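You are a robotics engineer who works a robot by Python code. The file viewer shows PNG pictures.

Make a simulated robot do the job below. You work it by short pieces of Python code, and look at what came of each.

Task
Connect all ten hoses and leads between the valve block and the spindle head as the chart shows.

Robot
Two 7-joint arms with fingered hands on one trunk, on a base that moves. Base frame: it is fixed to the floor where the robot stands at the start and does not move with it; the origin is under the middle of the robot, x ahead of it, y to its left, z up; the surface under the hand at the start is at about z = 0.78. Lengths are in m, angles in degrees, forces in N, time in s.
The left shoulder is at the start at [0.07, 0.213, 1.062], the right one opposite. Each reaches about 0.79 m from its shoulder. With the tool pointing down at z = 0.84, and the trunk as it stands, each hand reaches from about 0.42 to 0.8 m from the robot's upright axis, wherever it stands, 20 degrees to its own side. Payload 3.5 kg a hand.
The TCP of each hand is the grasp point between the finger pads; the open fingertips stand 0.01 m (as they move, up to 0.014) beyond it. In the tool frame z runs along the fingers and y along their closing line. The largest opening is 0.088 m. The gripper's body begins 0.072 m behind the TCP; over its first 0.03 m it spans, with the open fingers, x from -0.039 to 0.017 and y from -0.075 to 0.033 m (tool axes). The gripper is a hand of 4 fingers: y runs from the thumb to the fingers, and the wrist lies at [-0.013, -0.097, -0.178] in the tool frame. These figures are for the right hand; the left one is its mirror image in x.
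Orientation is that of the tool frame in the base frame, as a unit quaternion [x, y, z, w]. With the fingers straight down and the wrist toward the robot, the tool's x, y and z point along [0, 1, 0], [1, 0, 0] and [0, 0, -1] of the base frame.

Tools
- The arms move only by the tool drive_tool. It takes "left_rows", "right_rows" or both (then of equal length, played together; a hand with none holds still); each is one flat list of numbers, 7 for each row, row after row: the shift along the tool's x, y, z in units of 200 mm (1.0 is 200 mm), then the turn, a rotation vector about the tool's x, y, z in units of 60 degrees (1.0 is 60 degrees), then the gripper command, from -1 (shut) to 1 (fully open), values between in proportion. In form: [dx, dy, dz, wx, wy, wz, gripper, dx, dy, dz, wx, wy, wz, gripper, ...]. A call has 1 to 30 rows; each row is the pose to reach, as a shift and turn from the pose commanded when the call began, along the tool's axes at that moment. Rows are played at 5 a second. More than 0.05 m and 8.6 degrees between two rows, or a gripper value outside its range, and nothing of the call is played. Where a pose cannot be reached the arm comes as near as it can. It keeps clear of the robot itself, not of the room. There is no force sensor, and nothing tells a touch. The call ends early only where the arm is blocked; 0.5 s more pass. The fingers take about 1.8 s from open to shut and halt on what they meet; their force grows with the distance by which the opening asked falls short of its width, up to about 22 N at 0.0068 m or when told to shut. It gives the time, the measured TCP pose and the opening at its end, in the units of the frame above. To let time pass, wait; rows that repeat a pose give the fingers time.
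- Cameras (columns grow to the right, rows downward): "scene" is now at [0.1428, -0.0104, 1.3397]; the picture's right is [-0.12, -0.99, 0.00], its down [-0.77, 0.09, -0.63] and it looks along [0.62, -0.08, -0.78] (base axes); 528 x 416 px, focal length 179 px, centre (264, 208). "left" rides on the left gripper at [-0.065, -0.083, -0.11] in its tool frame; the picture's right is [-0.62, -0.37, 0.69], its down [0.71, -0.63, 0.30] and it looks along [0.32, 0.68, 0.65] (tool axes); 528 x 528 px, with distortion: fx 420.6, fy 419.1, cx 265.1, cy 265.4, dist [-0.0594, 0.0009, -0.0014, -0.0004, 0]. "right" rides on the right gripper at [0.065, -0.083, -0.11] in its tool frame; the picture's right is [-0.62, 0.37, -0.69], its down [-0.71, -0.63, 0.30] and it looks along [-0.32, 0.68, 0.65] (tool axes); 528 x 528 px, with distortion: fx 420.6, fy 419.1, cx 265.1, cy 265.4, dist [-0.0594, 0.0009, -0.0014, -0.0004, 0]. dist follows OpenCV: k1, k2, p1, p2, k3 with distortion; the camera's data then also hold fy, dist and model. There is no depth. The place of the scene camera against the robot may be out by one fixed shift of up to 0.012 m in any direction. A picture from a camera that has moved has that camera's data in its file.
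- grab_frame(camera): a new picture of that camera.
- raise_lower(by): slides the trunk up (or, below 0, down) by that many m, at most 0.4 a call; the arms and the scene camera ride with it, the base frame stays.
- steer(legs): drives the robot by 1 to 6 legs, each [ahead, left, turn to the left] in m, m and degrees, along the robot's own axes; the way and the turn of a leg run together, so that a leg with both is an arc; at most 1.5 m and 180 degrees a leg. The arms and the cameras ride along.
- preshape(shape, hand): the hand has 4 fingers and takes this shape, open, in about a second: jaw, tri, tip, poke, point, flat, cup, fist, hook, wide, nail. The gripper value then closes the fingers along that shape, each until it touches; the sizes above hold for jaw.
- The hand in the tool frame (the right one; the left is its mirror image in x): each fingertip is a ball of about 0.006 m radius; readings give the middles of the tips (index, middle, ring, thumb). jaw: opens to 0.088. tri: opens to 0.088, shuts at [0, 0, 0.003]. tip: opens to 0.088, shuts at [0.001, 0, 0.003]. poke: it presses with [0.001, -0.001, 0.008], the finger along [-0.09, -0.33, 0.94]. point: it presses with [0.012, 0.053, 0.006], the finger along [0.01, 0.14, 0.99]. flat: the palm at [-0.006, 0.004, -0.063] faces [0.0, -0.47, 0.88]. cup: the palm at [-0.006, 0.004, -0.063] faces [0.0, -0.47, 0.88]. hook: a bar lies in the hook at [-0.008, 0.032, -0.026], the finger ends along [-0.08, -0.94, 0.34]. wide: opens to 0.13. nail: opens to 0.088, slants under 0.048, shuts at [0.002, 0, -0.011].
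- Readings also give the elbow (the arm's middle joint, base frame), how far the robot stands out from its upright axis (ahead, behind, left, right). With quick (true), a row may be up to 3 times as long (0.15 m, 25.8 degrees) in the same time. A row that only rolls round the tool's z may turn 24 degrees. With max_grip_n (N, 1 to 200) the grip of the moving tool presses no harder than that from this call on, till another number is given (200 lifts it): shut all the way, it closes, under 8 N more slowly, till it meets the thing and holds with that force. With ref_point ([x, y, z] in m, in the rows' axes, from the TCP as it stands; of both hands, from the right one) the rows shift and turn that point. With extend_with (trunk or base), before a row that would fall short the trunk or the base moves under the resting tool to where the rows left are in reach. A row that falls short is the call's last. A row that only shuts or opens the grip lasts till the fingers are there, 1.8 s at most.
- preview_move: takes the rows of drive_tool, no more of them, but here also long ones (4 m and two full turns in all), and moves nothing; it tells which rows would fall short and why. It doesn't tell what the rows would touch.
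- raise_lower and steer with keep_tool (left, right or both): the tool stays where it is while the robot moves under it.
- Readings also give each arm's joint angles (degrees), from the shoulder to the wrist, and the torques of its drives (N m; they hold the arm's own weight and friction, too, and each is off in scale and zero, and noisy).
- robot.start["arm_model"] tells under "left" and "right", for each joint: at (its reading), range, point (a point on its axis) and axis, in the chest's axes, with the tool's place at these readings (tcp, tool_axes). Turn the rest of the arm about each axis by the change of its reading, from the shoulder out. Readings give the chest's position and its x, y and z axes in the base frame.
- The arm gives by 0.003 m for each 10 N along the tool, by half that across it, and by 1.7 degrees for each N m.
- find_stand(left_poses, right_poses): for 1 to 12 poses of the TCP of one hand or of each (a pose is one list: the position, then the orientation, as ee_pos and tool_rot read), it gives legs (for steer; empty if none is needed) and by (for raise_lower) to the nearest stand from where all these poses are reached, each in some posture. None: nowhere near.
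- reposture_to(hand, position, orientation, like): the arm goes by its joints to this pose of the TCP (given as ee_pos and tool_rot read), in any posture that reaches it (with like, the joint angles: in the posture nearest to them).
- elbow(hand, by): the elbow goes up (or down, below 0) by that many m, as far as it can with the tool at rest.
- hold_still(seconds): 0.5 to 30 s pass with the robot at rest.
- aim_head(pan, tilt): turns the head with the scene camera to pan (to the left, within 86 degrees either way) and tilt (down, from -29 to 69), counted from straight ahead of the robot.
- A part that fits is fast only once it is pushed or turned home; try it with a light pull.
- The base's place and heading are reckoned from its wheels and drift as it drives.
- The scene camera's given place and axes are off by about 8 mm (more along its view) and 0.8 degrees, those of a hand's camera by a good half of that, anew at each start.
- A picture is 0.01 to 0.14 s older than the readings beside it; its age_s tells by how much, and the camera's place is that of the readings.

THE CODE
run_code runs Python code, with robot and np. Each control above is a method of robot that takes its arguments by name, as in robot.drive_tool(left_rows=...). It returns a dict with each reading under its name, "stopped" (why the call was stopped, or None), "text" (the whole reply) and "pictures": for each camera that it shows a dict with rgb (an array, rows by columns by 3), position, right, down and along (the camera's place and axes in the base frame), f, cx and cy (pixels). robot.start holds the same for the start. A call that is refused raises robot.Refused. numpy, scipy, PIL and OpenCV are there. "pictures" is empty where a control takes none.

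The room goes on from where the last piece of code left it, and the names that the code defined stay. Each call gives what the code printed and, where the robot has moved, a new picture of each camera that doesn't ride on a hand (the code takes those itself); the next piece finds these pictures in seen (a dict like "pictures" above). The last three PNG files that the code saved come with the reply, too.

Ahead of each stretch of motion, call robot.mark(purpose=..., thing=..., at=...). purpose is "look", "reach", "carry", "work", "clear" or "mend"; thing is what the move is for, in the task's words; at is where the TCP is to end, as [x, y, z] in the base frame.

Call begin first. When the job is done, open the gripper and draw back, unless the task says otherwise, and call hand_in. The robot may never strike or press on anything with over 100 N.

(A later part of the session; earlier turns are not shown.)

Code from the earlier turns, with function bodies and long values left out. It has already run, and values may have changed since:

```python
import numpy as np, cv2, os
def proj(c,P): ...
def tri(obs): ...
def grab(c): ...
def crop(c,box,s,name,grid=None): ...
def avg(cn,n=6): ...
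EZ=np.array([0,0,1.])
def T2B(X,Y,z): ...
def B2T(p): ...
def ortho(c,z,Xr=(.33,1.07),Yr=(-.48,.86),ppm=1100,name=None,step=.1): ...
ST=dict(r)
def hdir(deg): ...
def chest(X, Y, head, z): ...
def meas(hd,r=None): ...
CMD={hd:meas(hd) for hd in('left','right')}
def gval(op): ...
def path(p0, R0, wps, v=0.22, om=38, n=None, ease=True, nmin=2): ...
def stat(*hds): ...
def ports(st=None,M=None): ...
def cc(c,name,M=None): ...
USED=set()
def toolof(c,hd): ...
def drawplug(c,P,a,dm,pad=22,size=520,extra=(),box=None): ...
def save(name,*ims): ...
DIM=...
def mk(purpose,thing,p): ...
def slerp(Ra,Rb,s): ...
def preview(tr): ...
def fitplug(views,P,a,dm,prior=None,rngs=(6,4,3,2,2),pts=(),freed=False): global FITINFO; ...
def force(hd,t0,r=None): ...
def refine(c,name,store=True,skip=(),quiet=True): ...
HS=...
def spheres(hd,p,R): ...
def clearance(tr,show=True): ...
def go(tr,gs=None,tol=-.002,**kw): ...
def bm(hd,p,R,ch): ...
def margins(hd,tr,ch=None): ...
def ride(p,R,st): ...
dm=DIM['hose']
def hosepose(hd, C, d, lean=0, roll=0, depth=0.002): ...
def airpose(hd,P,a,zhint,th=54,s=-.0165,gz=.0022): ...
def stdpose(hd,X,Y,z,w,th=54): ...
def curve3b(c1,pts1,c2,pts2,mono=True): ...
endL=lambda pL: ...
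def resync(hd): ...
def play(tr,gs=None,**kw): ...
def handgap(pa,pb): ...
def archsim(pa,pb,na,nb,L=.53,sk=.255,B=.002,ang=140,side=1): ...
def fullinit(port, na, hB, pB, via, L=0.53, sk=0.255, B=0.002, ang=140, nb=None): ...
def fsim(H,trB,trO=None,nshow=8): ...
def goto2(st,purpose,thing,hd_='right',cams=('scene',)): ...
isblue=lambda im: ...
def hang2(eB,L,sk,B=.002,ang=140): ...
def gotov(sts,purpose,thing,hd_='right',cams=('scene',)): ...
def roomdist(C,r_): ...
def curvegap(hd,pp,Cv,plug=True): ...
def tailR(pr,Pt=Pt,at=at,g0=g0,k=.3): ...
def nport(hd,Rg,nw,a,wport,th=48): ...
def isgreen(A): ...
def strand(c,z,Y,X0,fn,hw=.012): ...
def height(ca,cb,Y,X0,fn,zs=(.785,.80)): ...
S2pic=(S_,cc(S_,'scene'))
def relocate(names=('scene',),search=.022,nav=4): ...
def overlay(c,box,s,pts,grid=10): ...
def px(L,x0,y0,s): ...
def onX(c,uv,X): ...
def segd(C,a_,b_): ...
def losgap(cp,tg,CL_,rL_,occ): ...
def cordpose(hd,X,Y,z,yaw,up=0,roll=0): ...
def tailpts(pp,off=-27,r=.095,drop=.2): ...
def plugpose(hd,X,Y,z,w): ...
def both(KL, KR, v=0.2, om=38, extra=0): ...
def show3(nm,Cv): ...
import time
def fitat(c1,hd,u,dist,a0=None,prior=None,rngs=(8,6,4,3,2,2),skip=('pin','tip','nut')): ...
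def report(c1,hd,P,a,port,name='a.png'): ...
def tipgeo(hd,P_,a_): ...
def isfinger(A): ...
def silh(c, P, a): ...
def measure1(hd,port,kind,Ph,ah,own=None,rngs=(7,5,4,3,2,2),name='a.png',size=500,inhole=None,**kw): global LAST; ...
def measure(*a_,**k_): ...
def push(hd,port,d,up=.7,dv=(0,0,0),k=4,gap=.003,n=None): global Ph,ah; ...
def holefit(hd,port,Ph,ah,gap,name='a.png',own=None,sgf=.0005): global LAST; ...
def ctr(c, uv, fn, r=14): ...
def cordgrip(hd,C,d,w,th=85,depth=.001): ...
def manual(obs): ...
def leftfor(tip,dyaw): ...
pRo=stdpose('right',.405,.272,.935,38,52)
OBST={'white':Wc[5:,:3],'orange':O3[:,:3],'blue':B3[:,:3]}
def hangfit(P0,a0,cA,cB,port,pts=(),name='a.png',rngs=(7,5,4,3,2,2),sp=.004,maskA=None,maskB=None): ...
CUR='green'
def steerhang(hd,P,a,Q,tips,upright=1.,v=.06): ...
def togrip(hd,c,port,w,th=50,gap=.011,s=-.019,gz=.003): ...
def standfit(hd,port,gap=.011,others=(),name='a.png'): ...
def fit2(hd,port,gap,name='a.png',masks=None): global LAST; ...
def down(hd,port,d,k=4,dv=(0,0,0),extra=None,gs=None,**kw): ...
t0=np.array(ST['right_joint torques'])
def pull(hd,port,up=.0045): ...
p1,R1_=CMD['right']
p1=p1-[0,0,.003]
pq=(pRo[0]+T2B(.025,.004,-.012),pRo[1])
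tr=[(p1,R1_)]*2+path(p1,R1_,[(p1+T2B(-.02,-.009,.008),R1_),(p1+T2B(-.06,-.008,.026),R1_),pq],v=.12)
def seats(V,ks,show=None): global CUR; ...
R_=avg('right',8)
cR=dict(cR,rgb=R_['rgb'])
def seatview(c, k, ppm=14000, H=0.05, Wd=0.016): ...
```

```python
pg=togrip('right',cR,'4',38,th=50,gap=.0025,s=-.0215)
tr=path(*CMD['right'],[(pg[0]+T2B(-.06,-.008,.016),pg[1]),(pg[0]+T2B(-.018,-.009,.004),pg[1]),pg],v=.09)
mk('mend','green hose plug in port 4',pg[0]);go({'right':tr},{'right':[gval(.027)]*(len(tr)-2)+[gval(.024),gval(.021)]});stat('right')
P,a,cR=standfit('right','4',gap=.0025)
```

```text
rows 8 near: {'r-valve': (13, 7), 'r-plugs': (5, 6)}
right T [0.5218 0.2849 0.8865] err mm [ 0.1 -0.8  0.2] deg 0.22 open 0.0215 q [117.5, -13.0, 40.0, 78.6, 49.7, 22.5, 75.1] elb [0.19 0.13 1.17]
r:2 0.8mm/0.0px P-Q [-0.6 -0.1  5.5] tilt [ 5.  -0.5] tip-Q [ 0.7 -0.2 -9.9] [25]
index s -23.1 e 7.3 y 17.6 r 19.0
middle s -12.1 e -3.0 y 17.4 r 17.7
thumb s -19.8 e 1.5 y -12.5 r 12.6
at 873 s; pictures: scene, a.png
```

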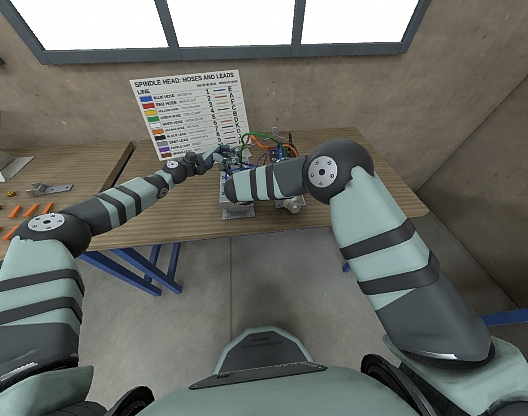

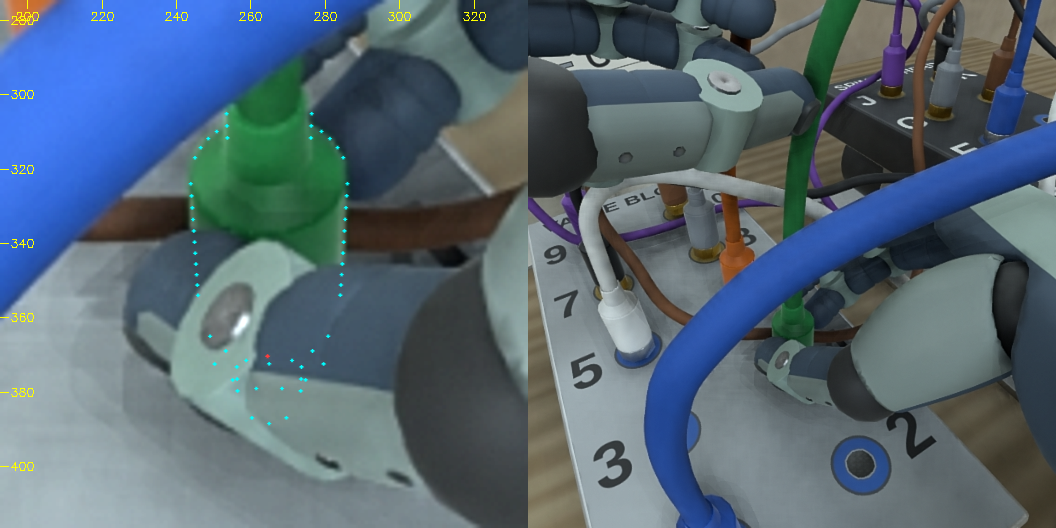

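```python
p0,R0_=CMD['right']
play({'right':[(p0,R0_)]*3},{'right':[gval(.018),gval(.014),-1]},max_grip_n=8)
play({'right':[(p0,R0_)]*2},{'right':[-1]},max_grip_n=20);t0=np.array(ST['right_joint torques'])
A0=avg('right',2);z0=meas('right')[0][2];B0=avg('left',2)
down('right','4',.0145,k=5,dv=(-.0005,.0005,0));print('travel',round((z0-meas('right')[0][2])*1e3,1))
A1=avg('right',2);B1=avg('left',2)
Ph,ah=fit2('right','4',.001)
save('b.png',crop(B0,(170,470,270,528),5,None,grid=10),crop(B1,(170,470,270,528),5,None,grid=10))
```

```text
F [-2.9 -0.9 17.4] 0.0097
travel 4.8
r:2 1.1mm/0.0px l:A,F 3.4mm/0.1px P-Q [-0.4 -0.6  2.7] tilt [1.1 2.5] tip-Q [ -0.1   0.1 -12.8] [18, 8]
index s -25.3 e 6.4 y 7.9 r 10.2
middle s -12.6 e -3.6 y 10.8 r 11.4
thumb s -20.1 e 2.9 y -8.9 r 9.4
give [ 1.  -1.1  9.6] tcp over port 21.9
at 877 s; pictures: scene, a.png, b.png
```

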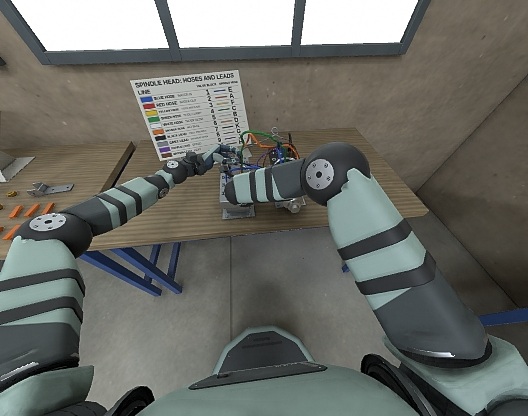

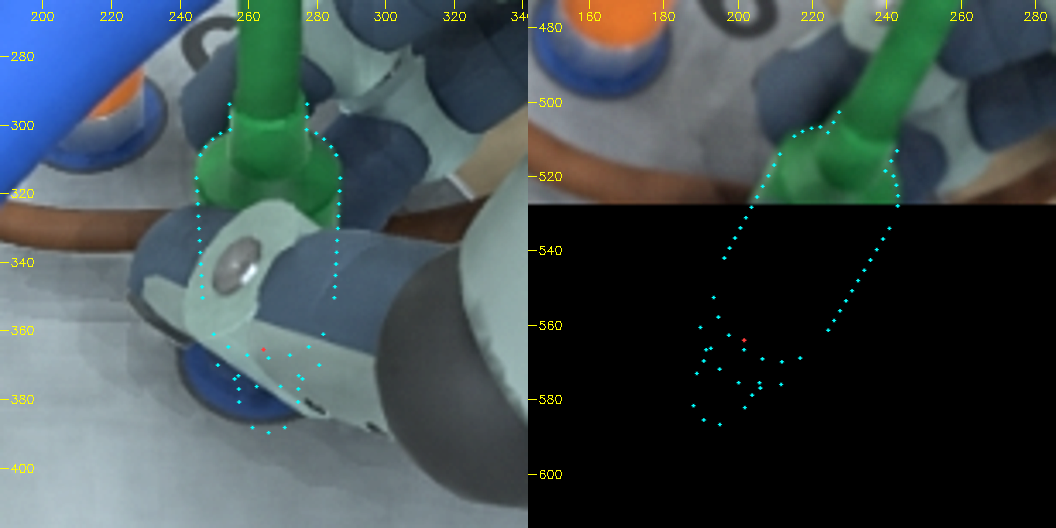

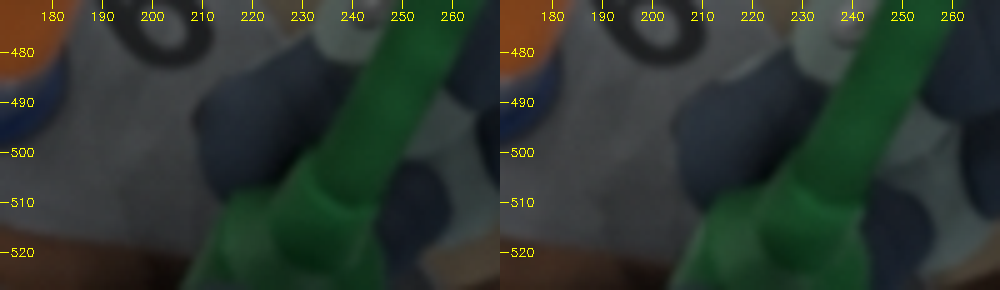

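```python
z0=meas('right')[0][2];down('right','4',.003,k=2,dv=(.0005,0,0));print('travel',round((z0-meas('right')[0][2])*1e3,1))
pull('right','4',up=.0015)
p1,R1_=CMD['right'];p1=p1-[0,0,.002]
tr=[(p1,R1_)]*2+path(p1,R1_,[(p1+T2B(-.02,-.009,.006),R1_),(p1+T2B(-.06,-.008,.024),R1_),pq],v=.12)
mk('clear','green plug in port 4',pq[0]);play({'right':tr},{'right':[gval(.026)]});stat('right')
R_=avg('right',6);cR=refine(R_,'right',False);seats([cR],['4','6','1'])
save('a.png',*[seatview(cR,k,ppm=9000) for k in ('4','6','1','C','D')])
```

```text
F [-5.1 -0.5 20.5] 0.0102
travel 1.0
pull F [-0.2 -1.1 -1.9] 0.0097
right T [0.4301 0.2769 0.923 ] err mm [0.1 0.9 0. ] deg 0.18 open 0.0254 q [129.5, -10.0, 49.0, 105.1, 63.8, 27.1, 94.4] elb [0.16 0.12 1.23]
r:2,3 0.4mm/0.0px 4 gap 0.8 tilt [0.3 1.5] [49]
6 gap 0.6 tilt [0.3 1. ] [49]
1 gap 1.2 tilt [ 0.5 -0.2] [49]
at 881 s; pictures: scene, a.png
```

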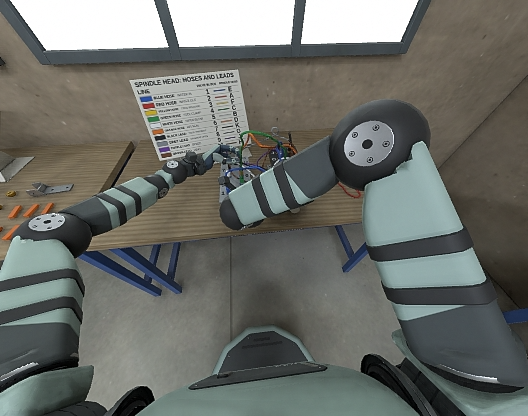

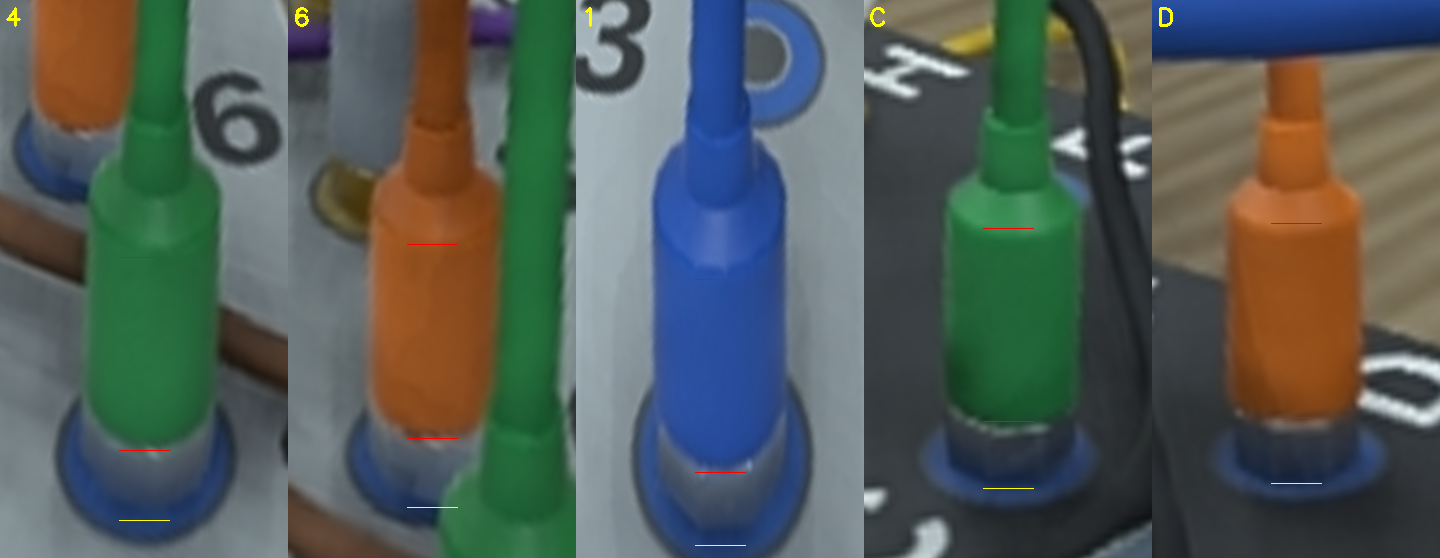

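```python
def clear2(hd,port,w,occ,th,s=-.021,op=0.):
    Pp=ports();p,R=airpose(hd,Pp[port]+[0,0,.001],-EZ,hdir(w),th=th,s=s,gz=.003);C,r_=spheres(hd,p,R);b1=b2=9
    for k in occ:
        d=C-Pp[k];dh=np.hypot(d[:,0],d[:,1])
        b1=min(b1,(np.hypot(np.maximum(dh-.0072,0),np.maximum(d[:,2]-.031,0))-r_).min(),(np.hypot(dh,np.maximum(d[:,2]-.039,0))-r_-.0042).min());b2=min(b2,(np.hypot(dh,np.maximum(d[:,2]-.065,0))-r_-.0037).min())
    return round(b1*1e3),round(b2*1e3)
for hd,port,occ,ws in (('right','3',['1','4','5','6'],range(20,80,10)),('left','3',['1','4','5','6'],range(-110,-50,10)),('right','F',['D','H','E','C'],range(60,120,10)),
                       ('left','2',['1','4','3'],range(-30,40,10)),('right','2',['1','4','3'],range(-10,60,10)),('left','A',['B','C','D'],range(-60,10,10)),('right','A',['B','C','D'],range(-40,30,10))):
    for th in (40,50):print(hd,port,th,[(w,clear2(hd,port,w,occ,th)) for w in ws])
print(HS.round(3))
```

```text
right 3 40 [(20, (0, -1)), (30, (-3, -7)), (40, (-5, -12)), (50, (-6, -12)), (60, (-8, -8)), (70, (-5, -9))]
right 3 50 [(20, (-1, -1)), (30, (-6, -5)), (40, (-8, -12)), (50, (-8, -12)), (60, (-9, -7)), (70, (-6, -12))]
left 3 40 [(-110, (-4, -6)), (-100, (-2, -3)), (-90, (2, 2)), (-80, (4, 7)), (-70, (3, 3)), (-60, (1, -4))]
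left 3 50 [(-110, (-5, -6)), (-100, (-1, -2)), (-90, (4, 5)), (-80, (4, 7)), (-70, (2, 5)), (-60, (0, 0))]
right F 40 [(60, (1, -5)), (70, (3, 2)), (80, (3, 7)), (90, (3, 3)), (100, (-1, -3)), (110, (-3, -5))]
right F 50 [(60, (-1, -2)), (70, (2, 4)), (80, (3, 7)), (90, (4, 6)), (100, (0, 0)), (110, (-5, -5))]
left 2 40 [(-30, (-4, -8)), (-20, (-1, -2)), (-10, (3, 2)), (0, (7, 6)), (10, (11, 12)), (20, (13, 17)), (30, (17, 20))]
left 2 50 [(-30, (-7, -6)), (-20, (-2, 0)), (-10, (3, 3)), (0, (8, 8)), (10, (12, 15)), (20, (15, 18)), (30, (18, 22))]
right 2 40 [(-10, (9, 12)), (0, (11, 15)), (10, (14, 18)), (20, (18, 22)), (30, (20, 23)), (40, (17, 20)), (50, (14, 18))]
right 2 50 [(-10, (9, 13)), (0, (12, 15)), (10, (15, 19)), (20, (19, 23)), (30, (21, 24)), (40, (18, 21)), (50, (15, 18))]
left A 40 [(-60, (11, 15)), (-50, (14, 17)), (-40, (16, 20)), (-30, (19, 23)), (-20, (19, 22)), (-10, (15, 19)), (0, (12, 15))]
left A 50 [(-60, (12, 16)), (-50, (14, 18)), (-40, (17, 20)), (-30, (20, 24)), (-20, (20, 23)), (-10, (16, 19)), (0, (12, 16))]
right A 40 [(-40, (20, 23)), (-30, (17, 21)), (-20, (14, 17)), (-10, (11, 13)), (0, (8, 7)), (10, (4, 3)), (20, (0, -1))]
right A 50 [(-40, (21, 24)), (-30, (18, 22)), (-20, (15, 19)), (-10, (12, 16)), (0, (10, 10)), (10, (4, 4)), (20, (-1, 0))]
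[[ 0.006  0.019  0.003  0.006]
 [ 0.006  0.025 -0.007  0.008]
 [ 0.006  0.034 -0.022  0.009]
 [ 0.006  0.036 -0.036  0.009]
 [ 0.006  0.036 -0.05   0.012]
 [-0.008  0.019  0.003  0.006]
 [-0.008  0.025 -0.007  0.008]
 [-0.008  0.034 -0.022  0.009]
 [-0.008  0.036 -0.036  0.009]
 [-0.008  0.036 -0.05   0.012]
 [-0.022  0.022 -0.027  0.009]
 [-0.022  0.004 -0.032  0.008]
 [-0.022  0.03  -0.04   0.009]
 [-0.025  0.03  -0.055  0.013]
 [ 0.    -0.019  0.002  0.007]
 [ 0.    -0.024 -0.01   0.009]
 [ 0.    -0.027 -0.025  0.008]
 [ 0.    -0.03  -0.04   0.011]
 [ 0.    -0.034 -0.062  0.018]
 [-0.02   0.012 -0.072  0.019]
 [-0.02  -0.02  -0.088  0.019]
 [ 0.     0.015 -0.07   0.019]
 [-0.013 -0.055 -0.12   0.038]
 [-0.013 -0.097 -0.178  0.045]
 [ 0.068 -0.088 -0.116  0.018]]
at 881 s; pictures: none, as the robot has not moved
```

```python
A=ortho(S2pic[1],.787,(.42,.88),(-.3,.1),2000,step=.05);save('a.png',A)
def bootpose(hd,port,w,th=80,gap=.001): return airpose(hd,ports()[port]+[0,0,gap],-EZ,hdir(w),th=th,s=-.045,gz=.003)
for st in ((-.14,.17,0),(-.12,.2,0),(-.16,.2,0),(-.14,.265,0),(-.12,.1,0)):
    ch=chest(*st,1.06)
    print(st,'RF',[bm('right',*bootpose('right','F',w),ch) for w in (70,85)],'L3',[bm('left',*bootpose('left','3',w),ch) for w in (-70,-85)],'R2',[bm('right',*bootpose('right','2',w),ch) for w in (30,45,60)],'LA',[bm('left',*bootpose('left','A',w),ch) for w in (-30,-45,-60)],
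      'Rspot',[bm('right',*stdpose('right',.42,-.06,.842,w,80),ch) for w in (60,85)])
for hd,k,ws in (('right','F',(70,80,90)),('left','3',(-70,-80,-90)),('right','2',(30,45,60)),('left','A',(-30,-45,-60))):
    print(k,[{n:round(v*1e3) for n,v in roomdist(*spheres(hd,*bootpose(hd,k,w))).items() if v<.03} for w in ws])
```

```text
(-0.14, 0.17, 0) RF [58, 53] L3 [57, 54] R2 [20, 29, 35] LA [25, 42, 44] Rspot [39, 46]
(-0.12, 0.2, 0) RF [63, 59] L3 [53, 55] R2 [22, 34, 41] LA [21, 38, 42] Rspot [38, 44]
(-0.16, 0.2, 0) RF [57, 39] L3 [58, 55] R2 [25, 33, 39] LA [28, 35, 41] Rspot [43, 44]
(-0.14, 0.265, 0) RF [61, 42] L3 [57, 57] R2 [26, 44, 44] LA [16, 25, 32] Rspot [41, 42]
(-0.12, 0.1, 0) RF [52, 51] L3 [55, 51] R2 [6, 16, 24] LA [24, 32, 34] Rspot [31, 47]
F [{'spindle': 22, 'plugs': 7}, {'spindle': 21, 'plugs': 9}, {'spindle': 21, 'plugs': 8}]
3 [{'valve': 22, 'plugs': 7}, {'valve': 21, 'plugs': 9}, {'valve': 21, 'plugs': 7}]
2 [{'valve': 22, 'plugs': 23}, {'valve': 22, 'plugs': 21}, {'valve': 23, 'plugs': 17}]
A [{'spindle': 21, 'plugs': 24}, {'spindle': 22, 'plugs': 21}, {'spindle': 22, 'plugs': 16}]
at 881 s; pictures: a.png
```

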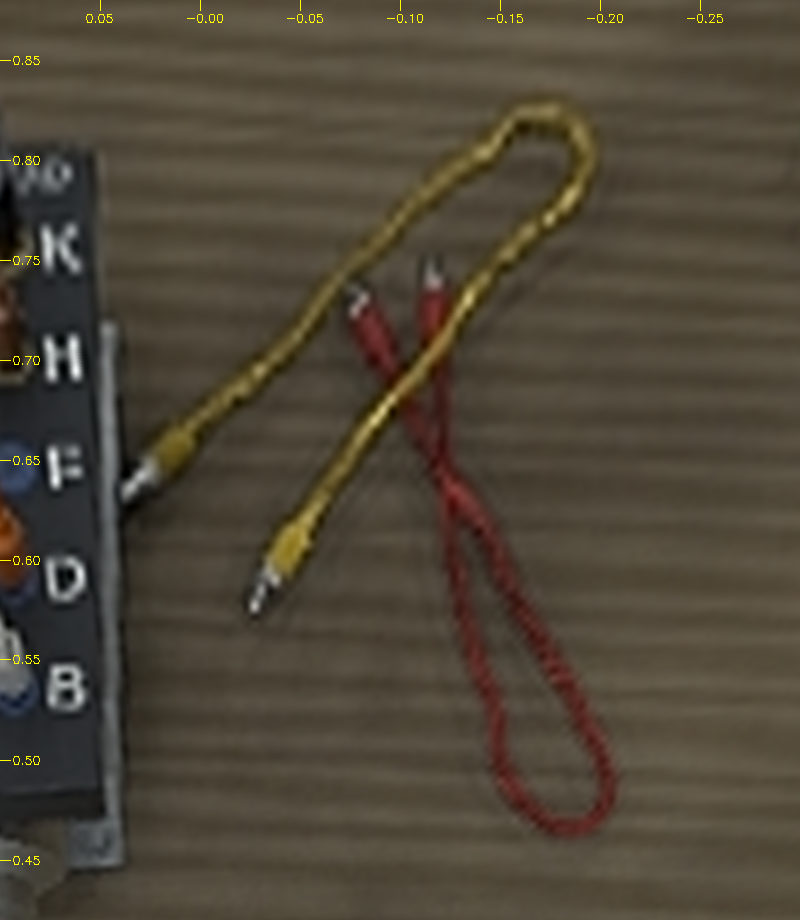

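```python
CUR='yellow';SP=(.08,-.05,5)
pl,Rl=CMD['left'];pr,Rr=CMD['right']
pRe=hosepose('right',T2B(.41,.015,1.08),hdir(141),0,-8);pLe=stdpose('left',.42,.47,1.24,-95,80)
KL=[(pl-Rl[:,2]*.05+[0,0,.015],Rl),(T2B(.49,.42,1.09),slerp(Rl,pLe[1],.5)),pLe]
KR=[(T2B(.375,.25,.945),Rr),(T2B(.36,.11,1.0),slerp(Rr,pRe[1],.5)),pRe]
trL,trR=both(KL,KR,v=[.13,.22,.22])
clearance({'left':trL,'right':trR});print(margins('left',trL),margins('right',trR),preview({'left':trL,'right':trR}))
print('blue',[curvegap('right',l,OBST['blue'],plug=False) for l in trR])
print(B2T(ride(*pRe,SP)[0]).round(2),B2T(ride(*pLe,SP)[0]).round(2))
ch=chest(*SP,1.06);print([bm('right',*hosepose('right',T2B(X,Y,.793),hdir(143),lean,0),ch) for X,Y in ((.745,-.145),(.668,-.087)) for lean in (0,10)])
```

```text
rows 19 near: {}
[53, 54, 55, 57, 59, 60, 61, 62, 61, 58, 56, 54, 52, 51, 49, 47, 46, 44, 44] [15, 15, 15, 16, 15, 11, 8, 7, 8, 11, 15, 20, 26, 32, 32, 30, 29, 30, 31] True
blue [18, 21, 19, 18, 15, 12, 15, 23, 34, 45, 54, 63, 74, 85, 97, 109, 121, 130, 133]
[ 0.65 -0.25  1.08] [0.62 0.2  1.24]
[41, 40, 45, 45]
at 881 s; pictures: scene
```

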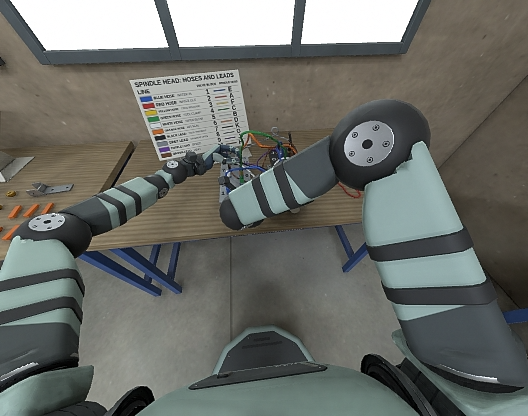

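```python
mk('clear','green hose',pRe[0]);go({'left':trL,'right':trR},{'left':[gval(.028)],'right':[gval(.026)]});stat()
S3=avg('scene',5);S3pic=(S3,cc(S3,'scene'));L3=avg('left',2);L3pic=(L3,cc(L3,'left'))
if S3pic: r=goto2(SP,'reach','yellow hose',hd_='right',cams=());stat()
R_=avg('right',3);S_=avg('scene',5);save('a.png',crop(S3,(200,100,330,220),4.4,None,grid=20),R_['rgb']);save('b.png',crop(S_,(110,110,320,290),4.4,None,grid=20))
```

```text
rows 19 near: {}
left T [0.4216 0.4699 1.2396] err mm [ 1.6 -0.1 -0.4] deg 0.13 open 0.0274 q [136.0, 59.1, 62.5, 80.4, 9.7, -44.7, 12.9] elb [0.06 0.71 1.18]
right T [0.4111 0.0141 1.0817] err mm [ 1.3 -0.7 -0.3] deg 0.25 open 0.0254 q [151.5, 43.5, 34.5, 84.1, 28.1, -47.7, -76.1] elb [ 0.06 -0.14  1.25]
ride 3.0 s None
resync left [-0.5  0.3 -0.1] 0.1
resync right [ 0.4  0.7 -0.3] 0.15
left T [0.6213 0.211  1.2409] err mm [ 0.5 -0.3  0.1] deg 0.1 open 0.0274 q [136.1, 59.2, 62.5, 80.6, 9.7, -44.7, 12.8] elb [0.24 0.42 1.18]
right T [ 0.652  -0.2431  1.0824] err mm [-0.4 -0.7  0.3] deg 0.15 open 0.0254 q [151.6, 43.6, 34.5, 84.3, 28.1, -47.6, -76.0] elb [ 0.32 -0.44  1.25]
at 888 s; pictures: scene, a.png, b.png
```

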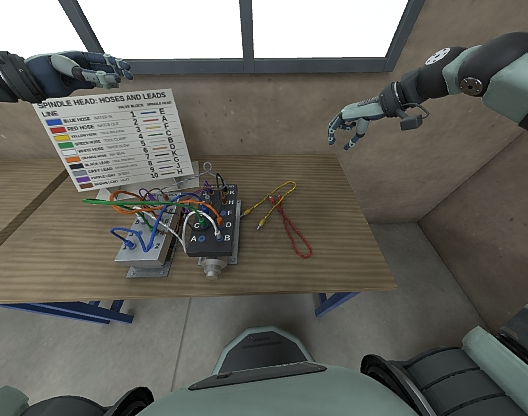

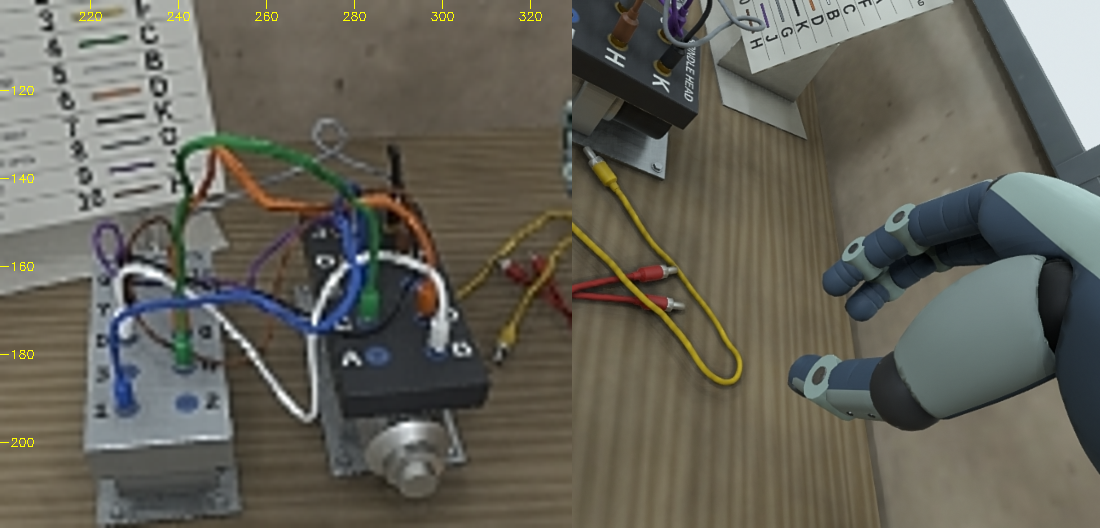

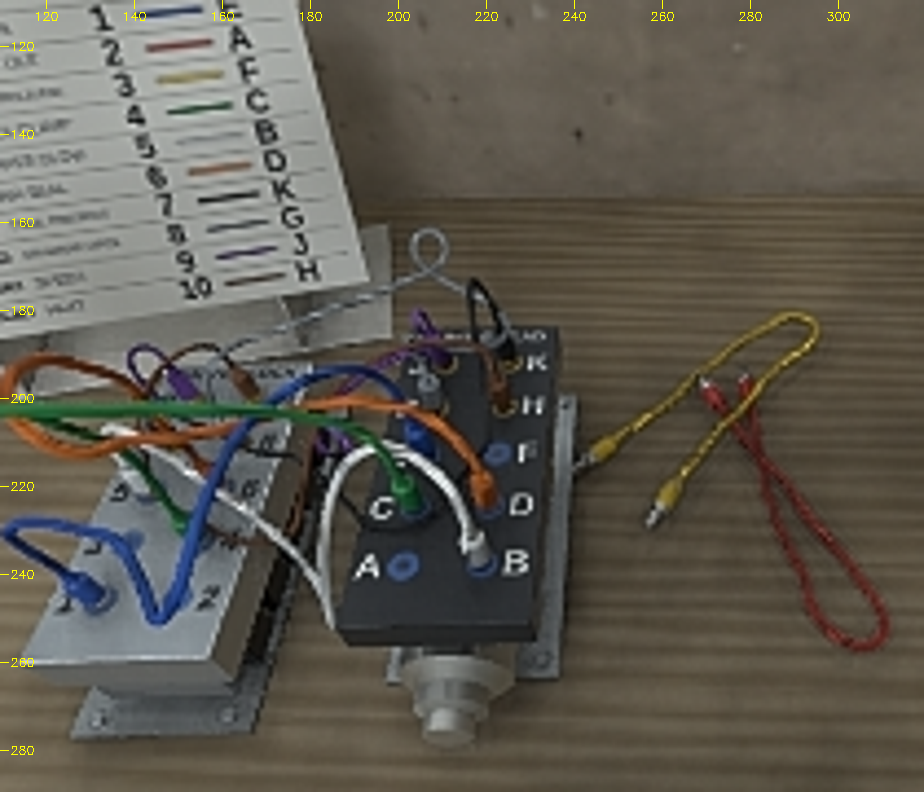

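```python
cS=cc(S_,'scene');S4pic=(S_,cS);R1=R_;c1=cc(R1,'right')
manual([(cS,dict(zip(('A','F'),px([(402,566),(498,454)],110,110,4.4))),.5),(c1,{'H':(46,43),'K':(91,68)},3.)])
def isyellow(A):
    A=A.astype(float);return (A[...,0]>1.9*A[...,2])&(A[...,1]>1.6*A[...,2])&(A[...,1]>.68*A[...,0])&(A[...,0]>45)
A=ortho(c1,.785,(.58,.88),(-.24,.06),2800,step=.025);m=isyellow(A);save('a.png',A,(A*m[...,None]).astype(np.uint8))
```

```text
[-4.9 12.8  0.1  0.1  0.1 17.6] [ 0.2  0.2 -0.4  0.1  0.2  0.3 -0.   0.6  0.   0.3 -0. ]
at 888 s; pictures: a.png
```

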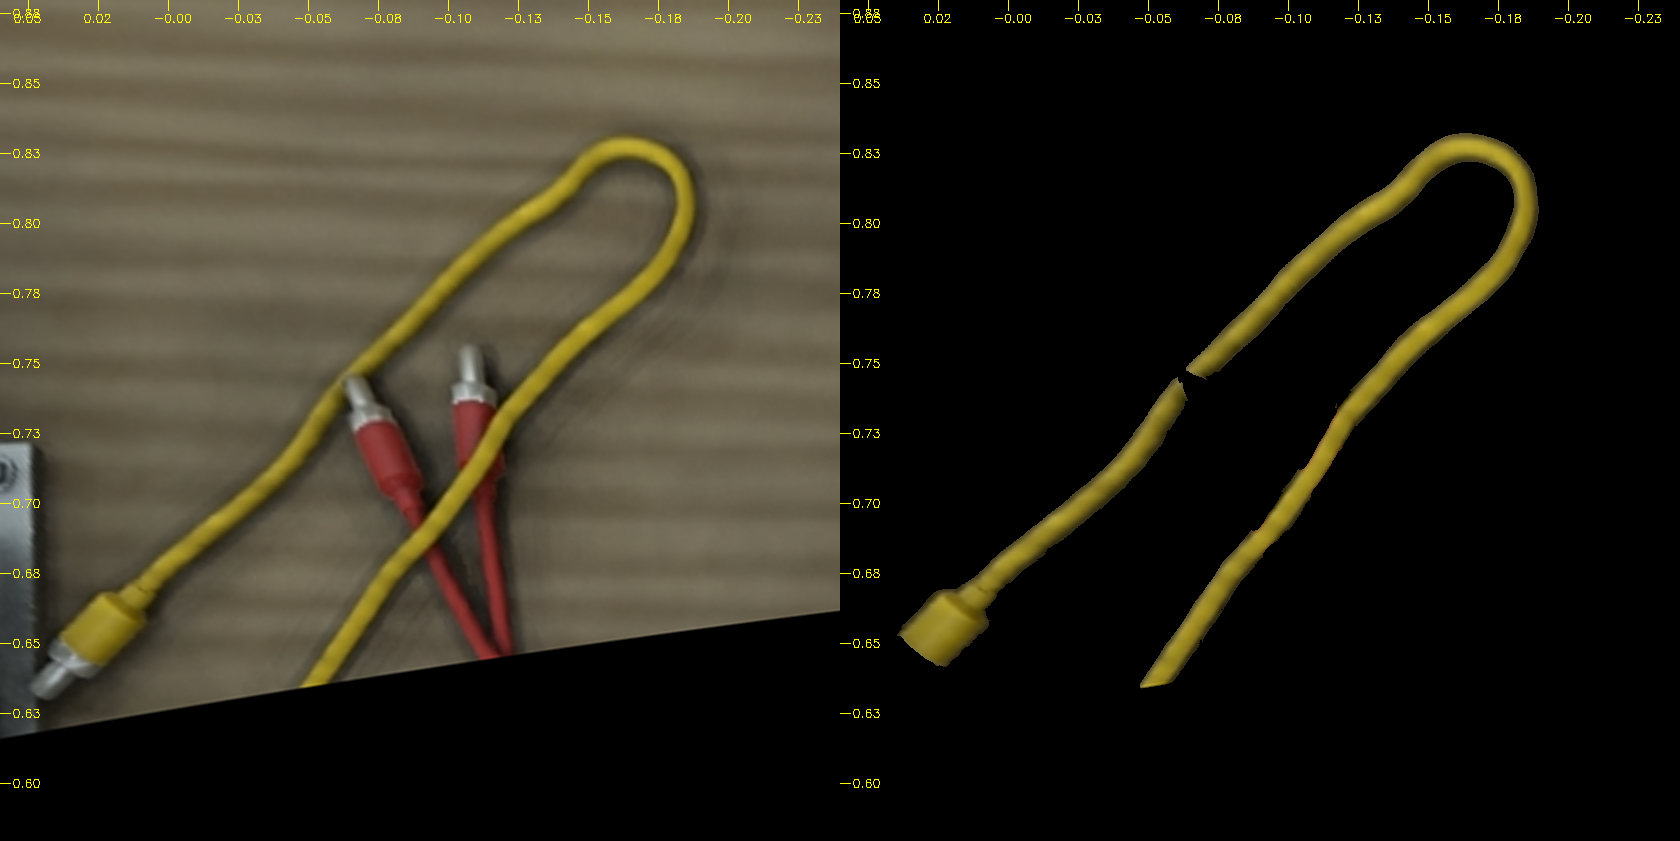

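```python
Cy=T2B(.752,-.150,.797)
pp=hosepose('right',Cy,hdir(134),5,0);ph=(pp[0]+[0,0,.04],pp[1])
tr=path(*CMD['right'],[ph],v=.2)
mk('reach','yellow hose',pp[0]);go({'right':tr},{'right':[gval(.024)]});stat('right')
R2=avg('right',4);c2=cc(R2,'right')
def across(c,z,C0,n,fn,hw=.012):
    s=np.arange(-hw,hw,.0001);d=np.cross(n,EZ);P_=(C0+[0,0,z-C0[2]])+s[:,None,None]*n+np.array([-.001,0,.001])[None,:,None]*d
    uv=proj(c,P_.reshape(-1,3)).reshape(len(s),3,2).astype(np.float32);m=fn(cv2.remap(c['rgb'],uv[...,0],uv[...,1],cv2.INTER_LINEAR)).mean(1)>.5
    from scipy.ndimage import label
    l,k=label(m)
    if k==0:return np.nan,0
    j=min(range(1,k+1),key=lambda j:abs(s[l==j].mean()));return s[l==j].mean(),(l==j).sum()/10
def height2(ca,cb,C0,n,fn):
    z=C0[2]
    for it in range(3):
        a0,a1=across(ca,z,C0,n,fn),across(cb,z,C0,n,fn);b0,b1=across(ca,z+.003,C0,n,fn),across(cb,z+.003,C0,n,fn)
        d0,d1=a0[0]-a1[0],b0[0]-b1[0];z=z+np.clip(.003*d0/(d0-d1),-.01,.01)
    a0,a1=across(ca,z,C0,n,fn),across(cb,z,C0,n,fn);C=C0+n*a1[0];C[2]=z;return C,(a0[1],a1[1])
for X,Y in ((.725,-.125),(.738,-.135),(.745,-.142),(.752,-.150),(.76,-.158),(.767,-.166),(.775,-.085),(.79,-.105)):
    C,wd=height2(c1,c2,T2B(X,Y,.795 if Y<-.11 else .786),hdir(45),isyellow);print(B2T(C).round(4),wd)
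save('a.png',R2['rgb'],ortho(c2,.797,(.69,.83),(-.21,-.07),3800,step=.025));print(B2T(c1['position']).round(3),B2T(c2['position']).round(3))
```

```text
rows 9 near: {}
right T [ 0.7517 -0.1495  0.8386] err mm [-0.4  0.7 -0.4] deg 0.14 open 0.024 q [110.3, 23.5, 38.9, 63.4, 14.3, -29.3, -61.6] elb [ 0.45 -0.33  1.14]
[ 0.7246 -0.1254  0.7964] (np.float64(8.8), np.float64(7.2))
[ 0.7367 -0.1363  0.797 ] (np.float64(9.8), np.float64(7.6))
[ 0.744  -0.143   0.7973] (np.float64(9.8), np.float64(7.7))
[ 0.7516 -0.1504  0.7974] (np.float64(10.4), np.float64(8.0))
[nan nan nan] (0, 0)
[nan nan nan] (0, 0)
[ 0.7735 -0.0865  0.7771] (np.float64(9.8), np.float64(9.2))
[ 0.7901 -0.1049  0.7794] (np.float64(10.1), np.float64(9.1))
[ 0.542 -0.291  1.174] [ 0.651 -0.171  0.948]
at 891 s; pictures: scene, a.png
```

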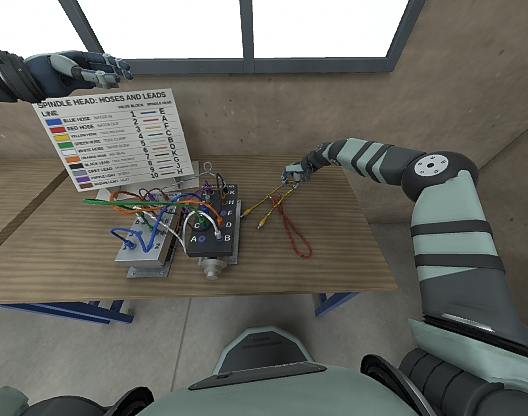

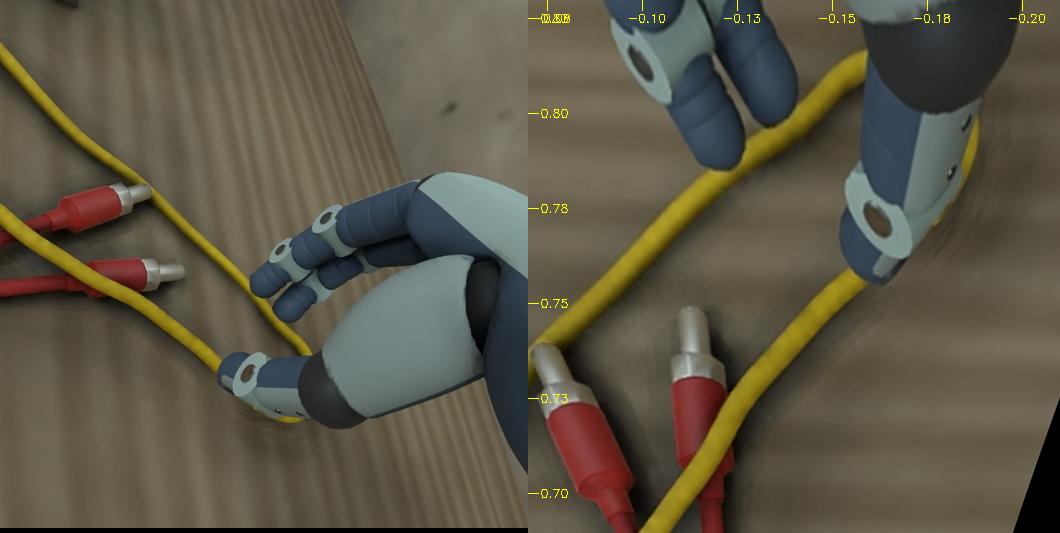

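```python
C0=T2B(.7516,-.1504,.7974);v=C0-c2['position'];Cy=C0+v*(.8005-.7974)/v[2];print(B2T(Cy))
pp=hosepose('right',Cy,hdir(135),3,0,depth=.0005)
tr=path(*CMD['right'],[pp],v=.07)
mk('reach','yellow hose',pp[0]);go({'right':tr},{'right':[gval(.024)]*(len(tr)-1)+[gval(.02)]});stat('right')
R3=avg('right',2);c3=cc(R3,'right');pt,Rt=toolof(R3,'right');print(across(c3,Cy[2],Cy+hdir(135)*.02,hdir(45),isyellow),height2(c1,c3,Cy+hdir(135)*.02,hdir(45),isyellow)[0][2])
pts=[pt+Rt@np.array([x,0,.001]) for x in (0,.01,.02,.03)];save('a.png',overlay(c3,(130,220,370,460),2.4,pts,20))
```

```text
[ 0.7495 -0.1508  0.8005]
rows 5 near: {'r-table': (10, 4)}
right T [ 0.7495 -0.1506  0.8013] err mm [-0.   0.3  0.3] deg 0.27 open 0.0211 q [106.5, 23.1, 37.8, 63.7, 11.4, -25.1, -63.3] elb [ 0.45 -0.33  1.12]
(np.float64(-0.0015000000000000638), np.float64(7.9)) 0.7970714285714285
at 892 s; pictures: scene, a.png
```

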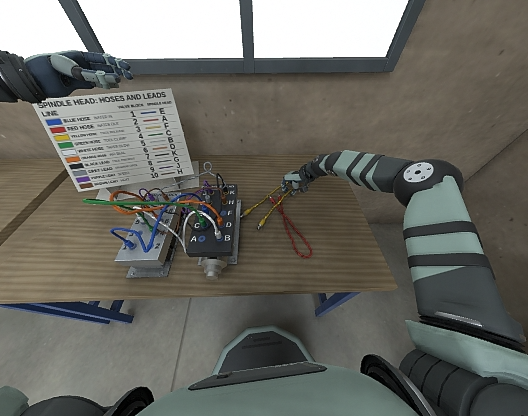

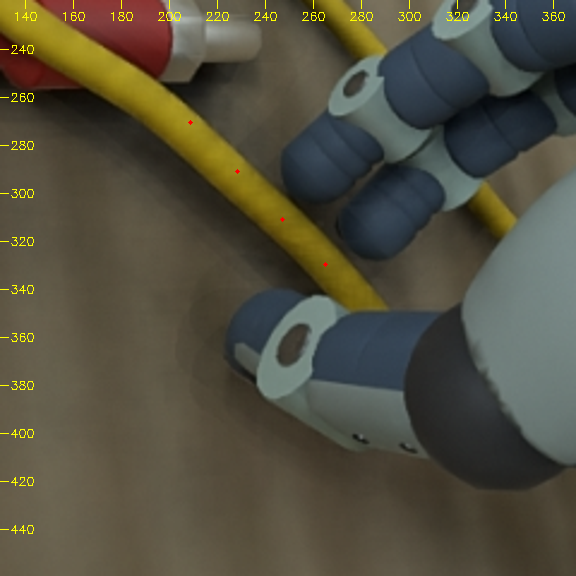

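```python
p0,R0_=CMD['right'];p1=p0-[0,0,.0015]
play({'right':[(p1,R0_)]*3},{'right':[gval(.017),gval(.012),-1]},max_grip_n=12);print(ST['right_opening'],ST['right_fingertips'])
W=[(p1+T2B(-.003,-.003,.05),R0_),cordpose('right',.73,-.19,.99,135,0,-12),cordpose('right',.665,-.28,1.17,135,0,-30)]
tr=path(p1,R0_,W,v=.15);print(margins('right',tr))
mk('carry','yellow hose',W[-1][0]);go({'right':tr});stat('right')
R4=grab('right');S_=grab('scene')
save('a.png',R4['rgb'],crop(S_,(230,60,440,280),2.4,None,grid=20))
```

```text
0.0 [[0.0086, 0.0029, 0.004], [-0.0064, 0.0046, 0.0052], [-0.0205, -0.0059, -0.0466], [-0.0003, -0.0092, 0.0037]]
[46, 47, 49, 52, 51, 49, 47, 46, 45, 44, 41, 39, 37, 35, 33, 32]
rows 16 near: {'r-table': (16, 0)}
right T [ 0.6648 -0.2824  1.1695] err mm [-0.2 -2.4 -0.5] deg 0.35 open 0.0 q [158.7, 58.2, 40.6, 87.1, 26.5, -36.4, -70.9] elb [ 0.28 -0.49  1.21]
at 900 s; pictures: scene, a.png
```

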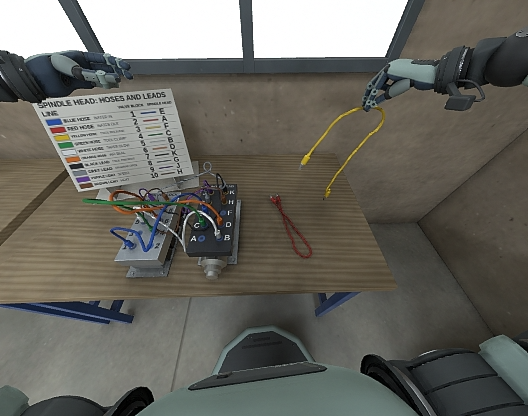

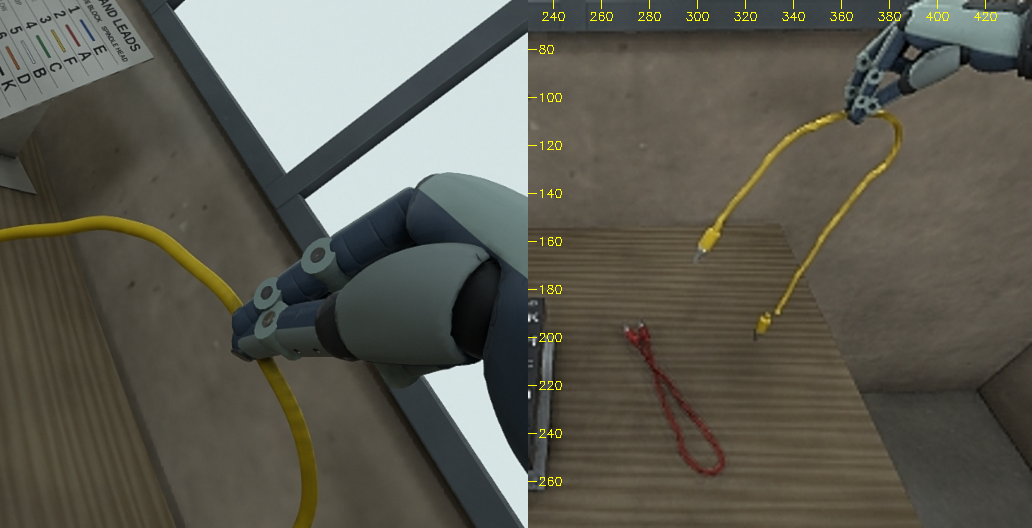

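```python
SC=(-.14,.18,0);print(B2T(ride(*CMD['right'],SC)[0]).round(3),B2T(ride(*CMD['left'],SC)[0]).round(3))
r=goto2(SC,'carry','yellow hose',hd_='right',cams=());stat()
time.sleep(2)
S_=avg('scene',4);cS=cc(S_,'scene');R_=grab('right');L_=grab('left')
save('a.png',L_['rgb'],R_['rgb']);save('b.png',overlay(cS,(180,70,400,230),5,ports().values(),20))
```

```text
[ 0.416 -0.105  1.172] [0.417 0.389 1.242]
ride 4.6 s None
resync left [ 0.2 -1.1  1.2] 0.09
resync right [0.5 0.3 0.3] 0.1
left T [0.4187 0.3866 1.2396] err mm [-0.2  1.1 -1.2] deg 0.09 open 0.0274 q [136.1, 59.2, 62.5, 80.5, 9.8, -44.7, 12.9] elb [0.06 0.63 1.18]
right T [ 0.4191 -0.1093  1.1686] err mm [-0.5 -0.3 -0.3] deg 0.1 open 0.0 q [158.7, 58.4, 40.6, 87.3, 26.3, -36.1, -70.9] elb [ 0.01 -0.28  1.21]
at 907 s; pictures: scene, a.png, b.png
```

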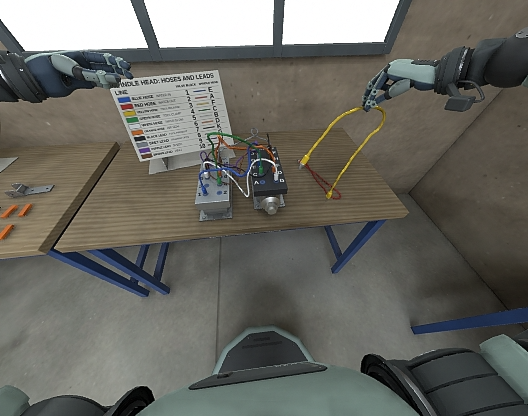

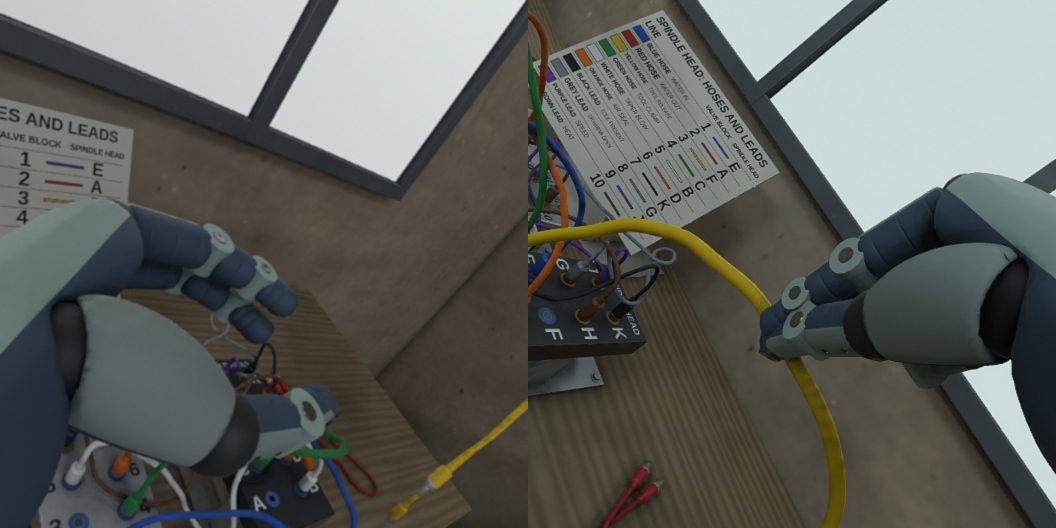

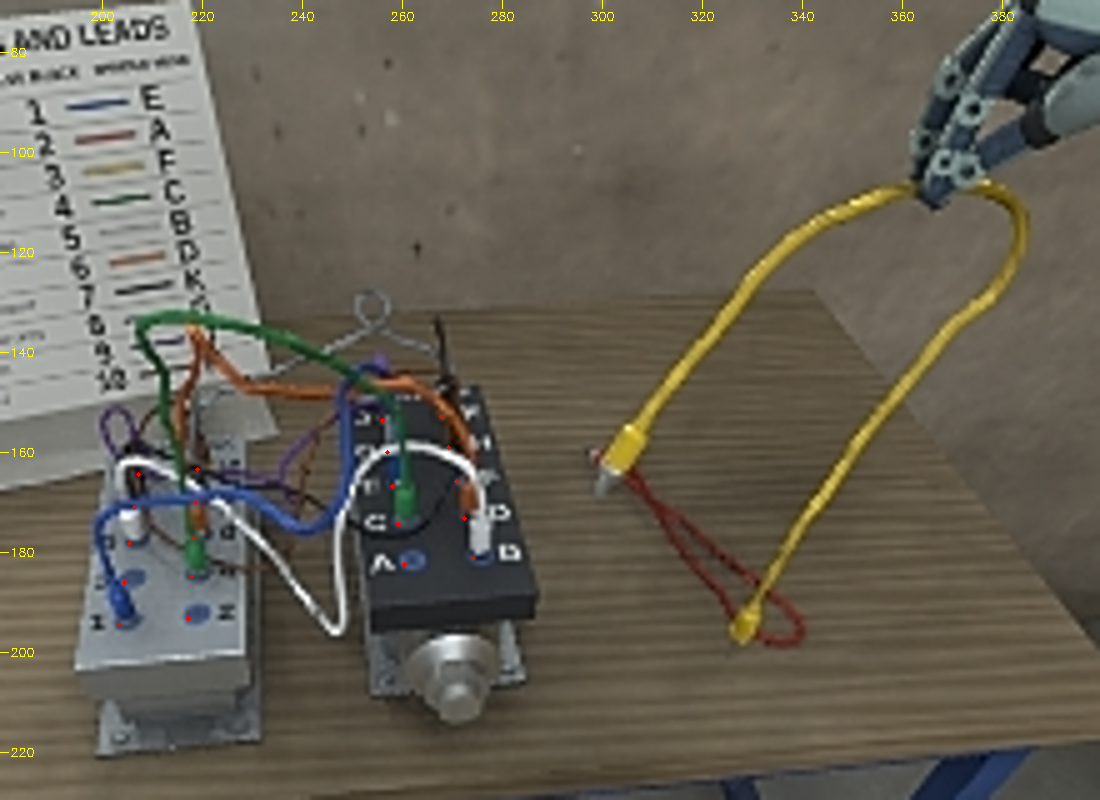

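```python
cL=cc(L_,'left');cR=cc(R_,'right')
manual([(cS,dict(zip(('A','2','3'),px([(412,560),(198,612),(133,577)],180,70,5))),.5),(cL,{'A':(273,498)},1.5),(cR,{'F':(19,316)},1.5)]);relocate(('scene','left','right'),search=.008)
Pp=ports()
Cb,e=tri([(cL,(440,476)),(cS,px([(626,449)],180,70,5)[0])]);Ca,e2=tri([(cL,(400,511)),(cS,px([(745,624)],180,70,5)[0])]);print(B2T(Cb).round(3),e,B2T(Ca).round(3),e2)
Tb=curve3b(cL,[(453,466),(480,443),(505,424),(526,407)],cS,px([(635,430),(680,370),(720,320),(760,265),(820,220),(900,190)],180,70,5));show3('tail',Tb)
Gc=curve3b(cS,px([(405,480),(402,420),(370,380),(300,345),(230,322),(180,316),(142,325),(165,380),(175,470),(192,540)],180,70,5),S4pic[1],px([(405,480),(385,445),(340,418),(250,412),(120,408),(0,410),(-115,408),(-60,400),(40,415),(120,450),(178,520)],110,110,4.4));show3('green',Gc)
```

```text
[-3.6  6.2  0.1  0.1  0.1 11.7] [-0.   0.5 -0.6  0.9 -0.1  0.5 -0.6 -0.7  0.3  0.9  0.1 -0.4 -0.6]
stand [-0.142  0.178  0.3    1.062] offset [-4.8  8.   0.1  0.1  0.1 19.2] [['A'], ['3', 'A'], ['F']] res 1.3
[0.406 0.013 1.039] [np.float64(0.0009912309841072252), np.float64(0.0009912309841073174)] [ 0.416 -0.104  0.876] [np.float64(0.0008690682893802729), np.float64(0.0008690682893803727)]
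tail
[[ 0.406  0.008  1.057  0.   ]
 [ 0.409 -0.011  1.091  0.   ]
 [ 0.41  -0.027  1.121  0.   ]
 [ 0.412 -0.047  1.146  0.   ]]
green
[[0.52  0.126 0.94  0.   ]
 [0.508 0.128 0.998 0.   ]
 [0.484 0.148 1.042 0.   ]
 [0.452 0.186 1.085 0.   ]
 [0.428 0.217 1.113 0.   ]
 [0.423 0.239 1.12  0.   ]
 [0.432 0.26  1.111 0.001]
 [0.477 0.265 1.054 0.   ]
 [0.516 0.281 0.963 0.   ]
 [0.514 0.282 0.903 0.   ]]
at 907 s; pictures: none, as the robot has not moved
```

```python
ab=T2B(-.03,.33,-.94);ab/=np.linalg.norm(ab);Pb=Cb+ab*.0165
pp=airpose('left',Pb,ab,hdir(-92),th=80,s=-.045,gz=.002);pre=(pp[0]-pp[1][:,2]*.04,pp[1]);print(B2T(pp[0]).round(3),B2T(pp[1][:,2]).round(2),round(handgap(pp,CMD['right'])*1e3))
pl,Rl=CMD['left'];tr=path(pl,Rl,[(T2B(.39,.2,1.2),slerp(Rl,pp[1],.6)),(pp[0]-pp[1][:,2]*.09,pp[1]),pre])
print(margins('left',tr),[curvegap('left',l,Gc[:,:3],plug=False) for l in tr])
mk('reach','yellow hose plug',pp[0]);go({'left':tr},{'left':[gval(.028)]});stat('left')
L_=avg('left',2);cL=cc(L_,'left');S_=avg('scene',3);cS=cc(S_,'scene');R_=avg('right',2);cR=cc(R_,'right')
save('a.png',drawplug(cL,Pb,ab,dm,50,528),L_['rgb'],drawplug(cS,Pb,ab,dm,15,528))
```

```text
[0.407 0.006 1.067] [-0.05 -0.87 -0.49] 127
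[40, 42, 43, 43, 43, 44, 45, 47, 48, 44, 42] [155, 133, 107, 84, 64, 52, 36, 26, 35, 49, 55]
rows 11 near: {}
left T [0.4085 0.0391 1.0853] err mm [-0.5 -1.5 -1.4] deg 0.11 open 0.0275 q [128.6, 16.1, 63.7, 93.8, 15.8, 1.9, 24.5] elb [0.16 0.45 1.24]
at 911 s; pictures: scene, a.png
```

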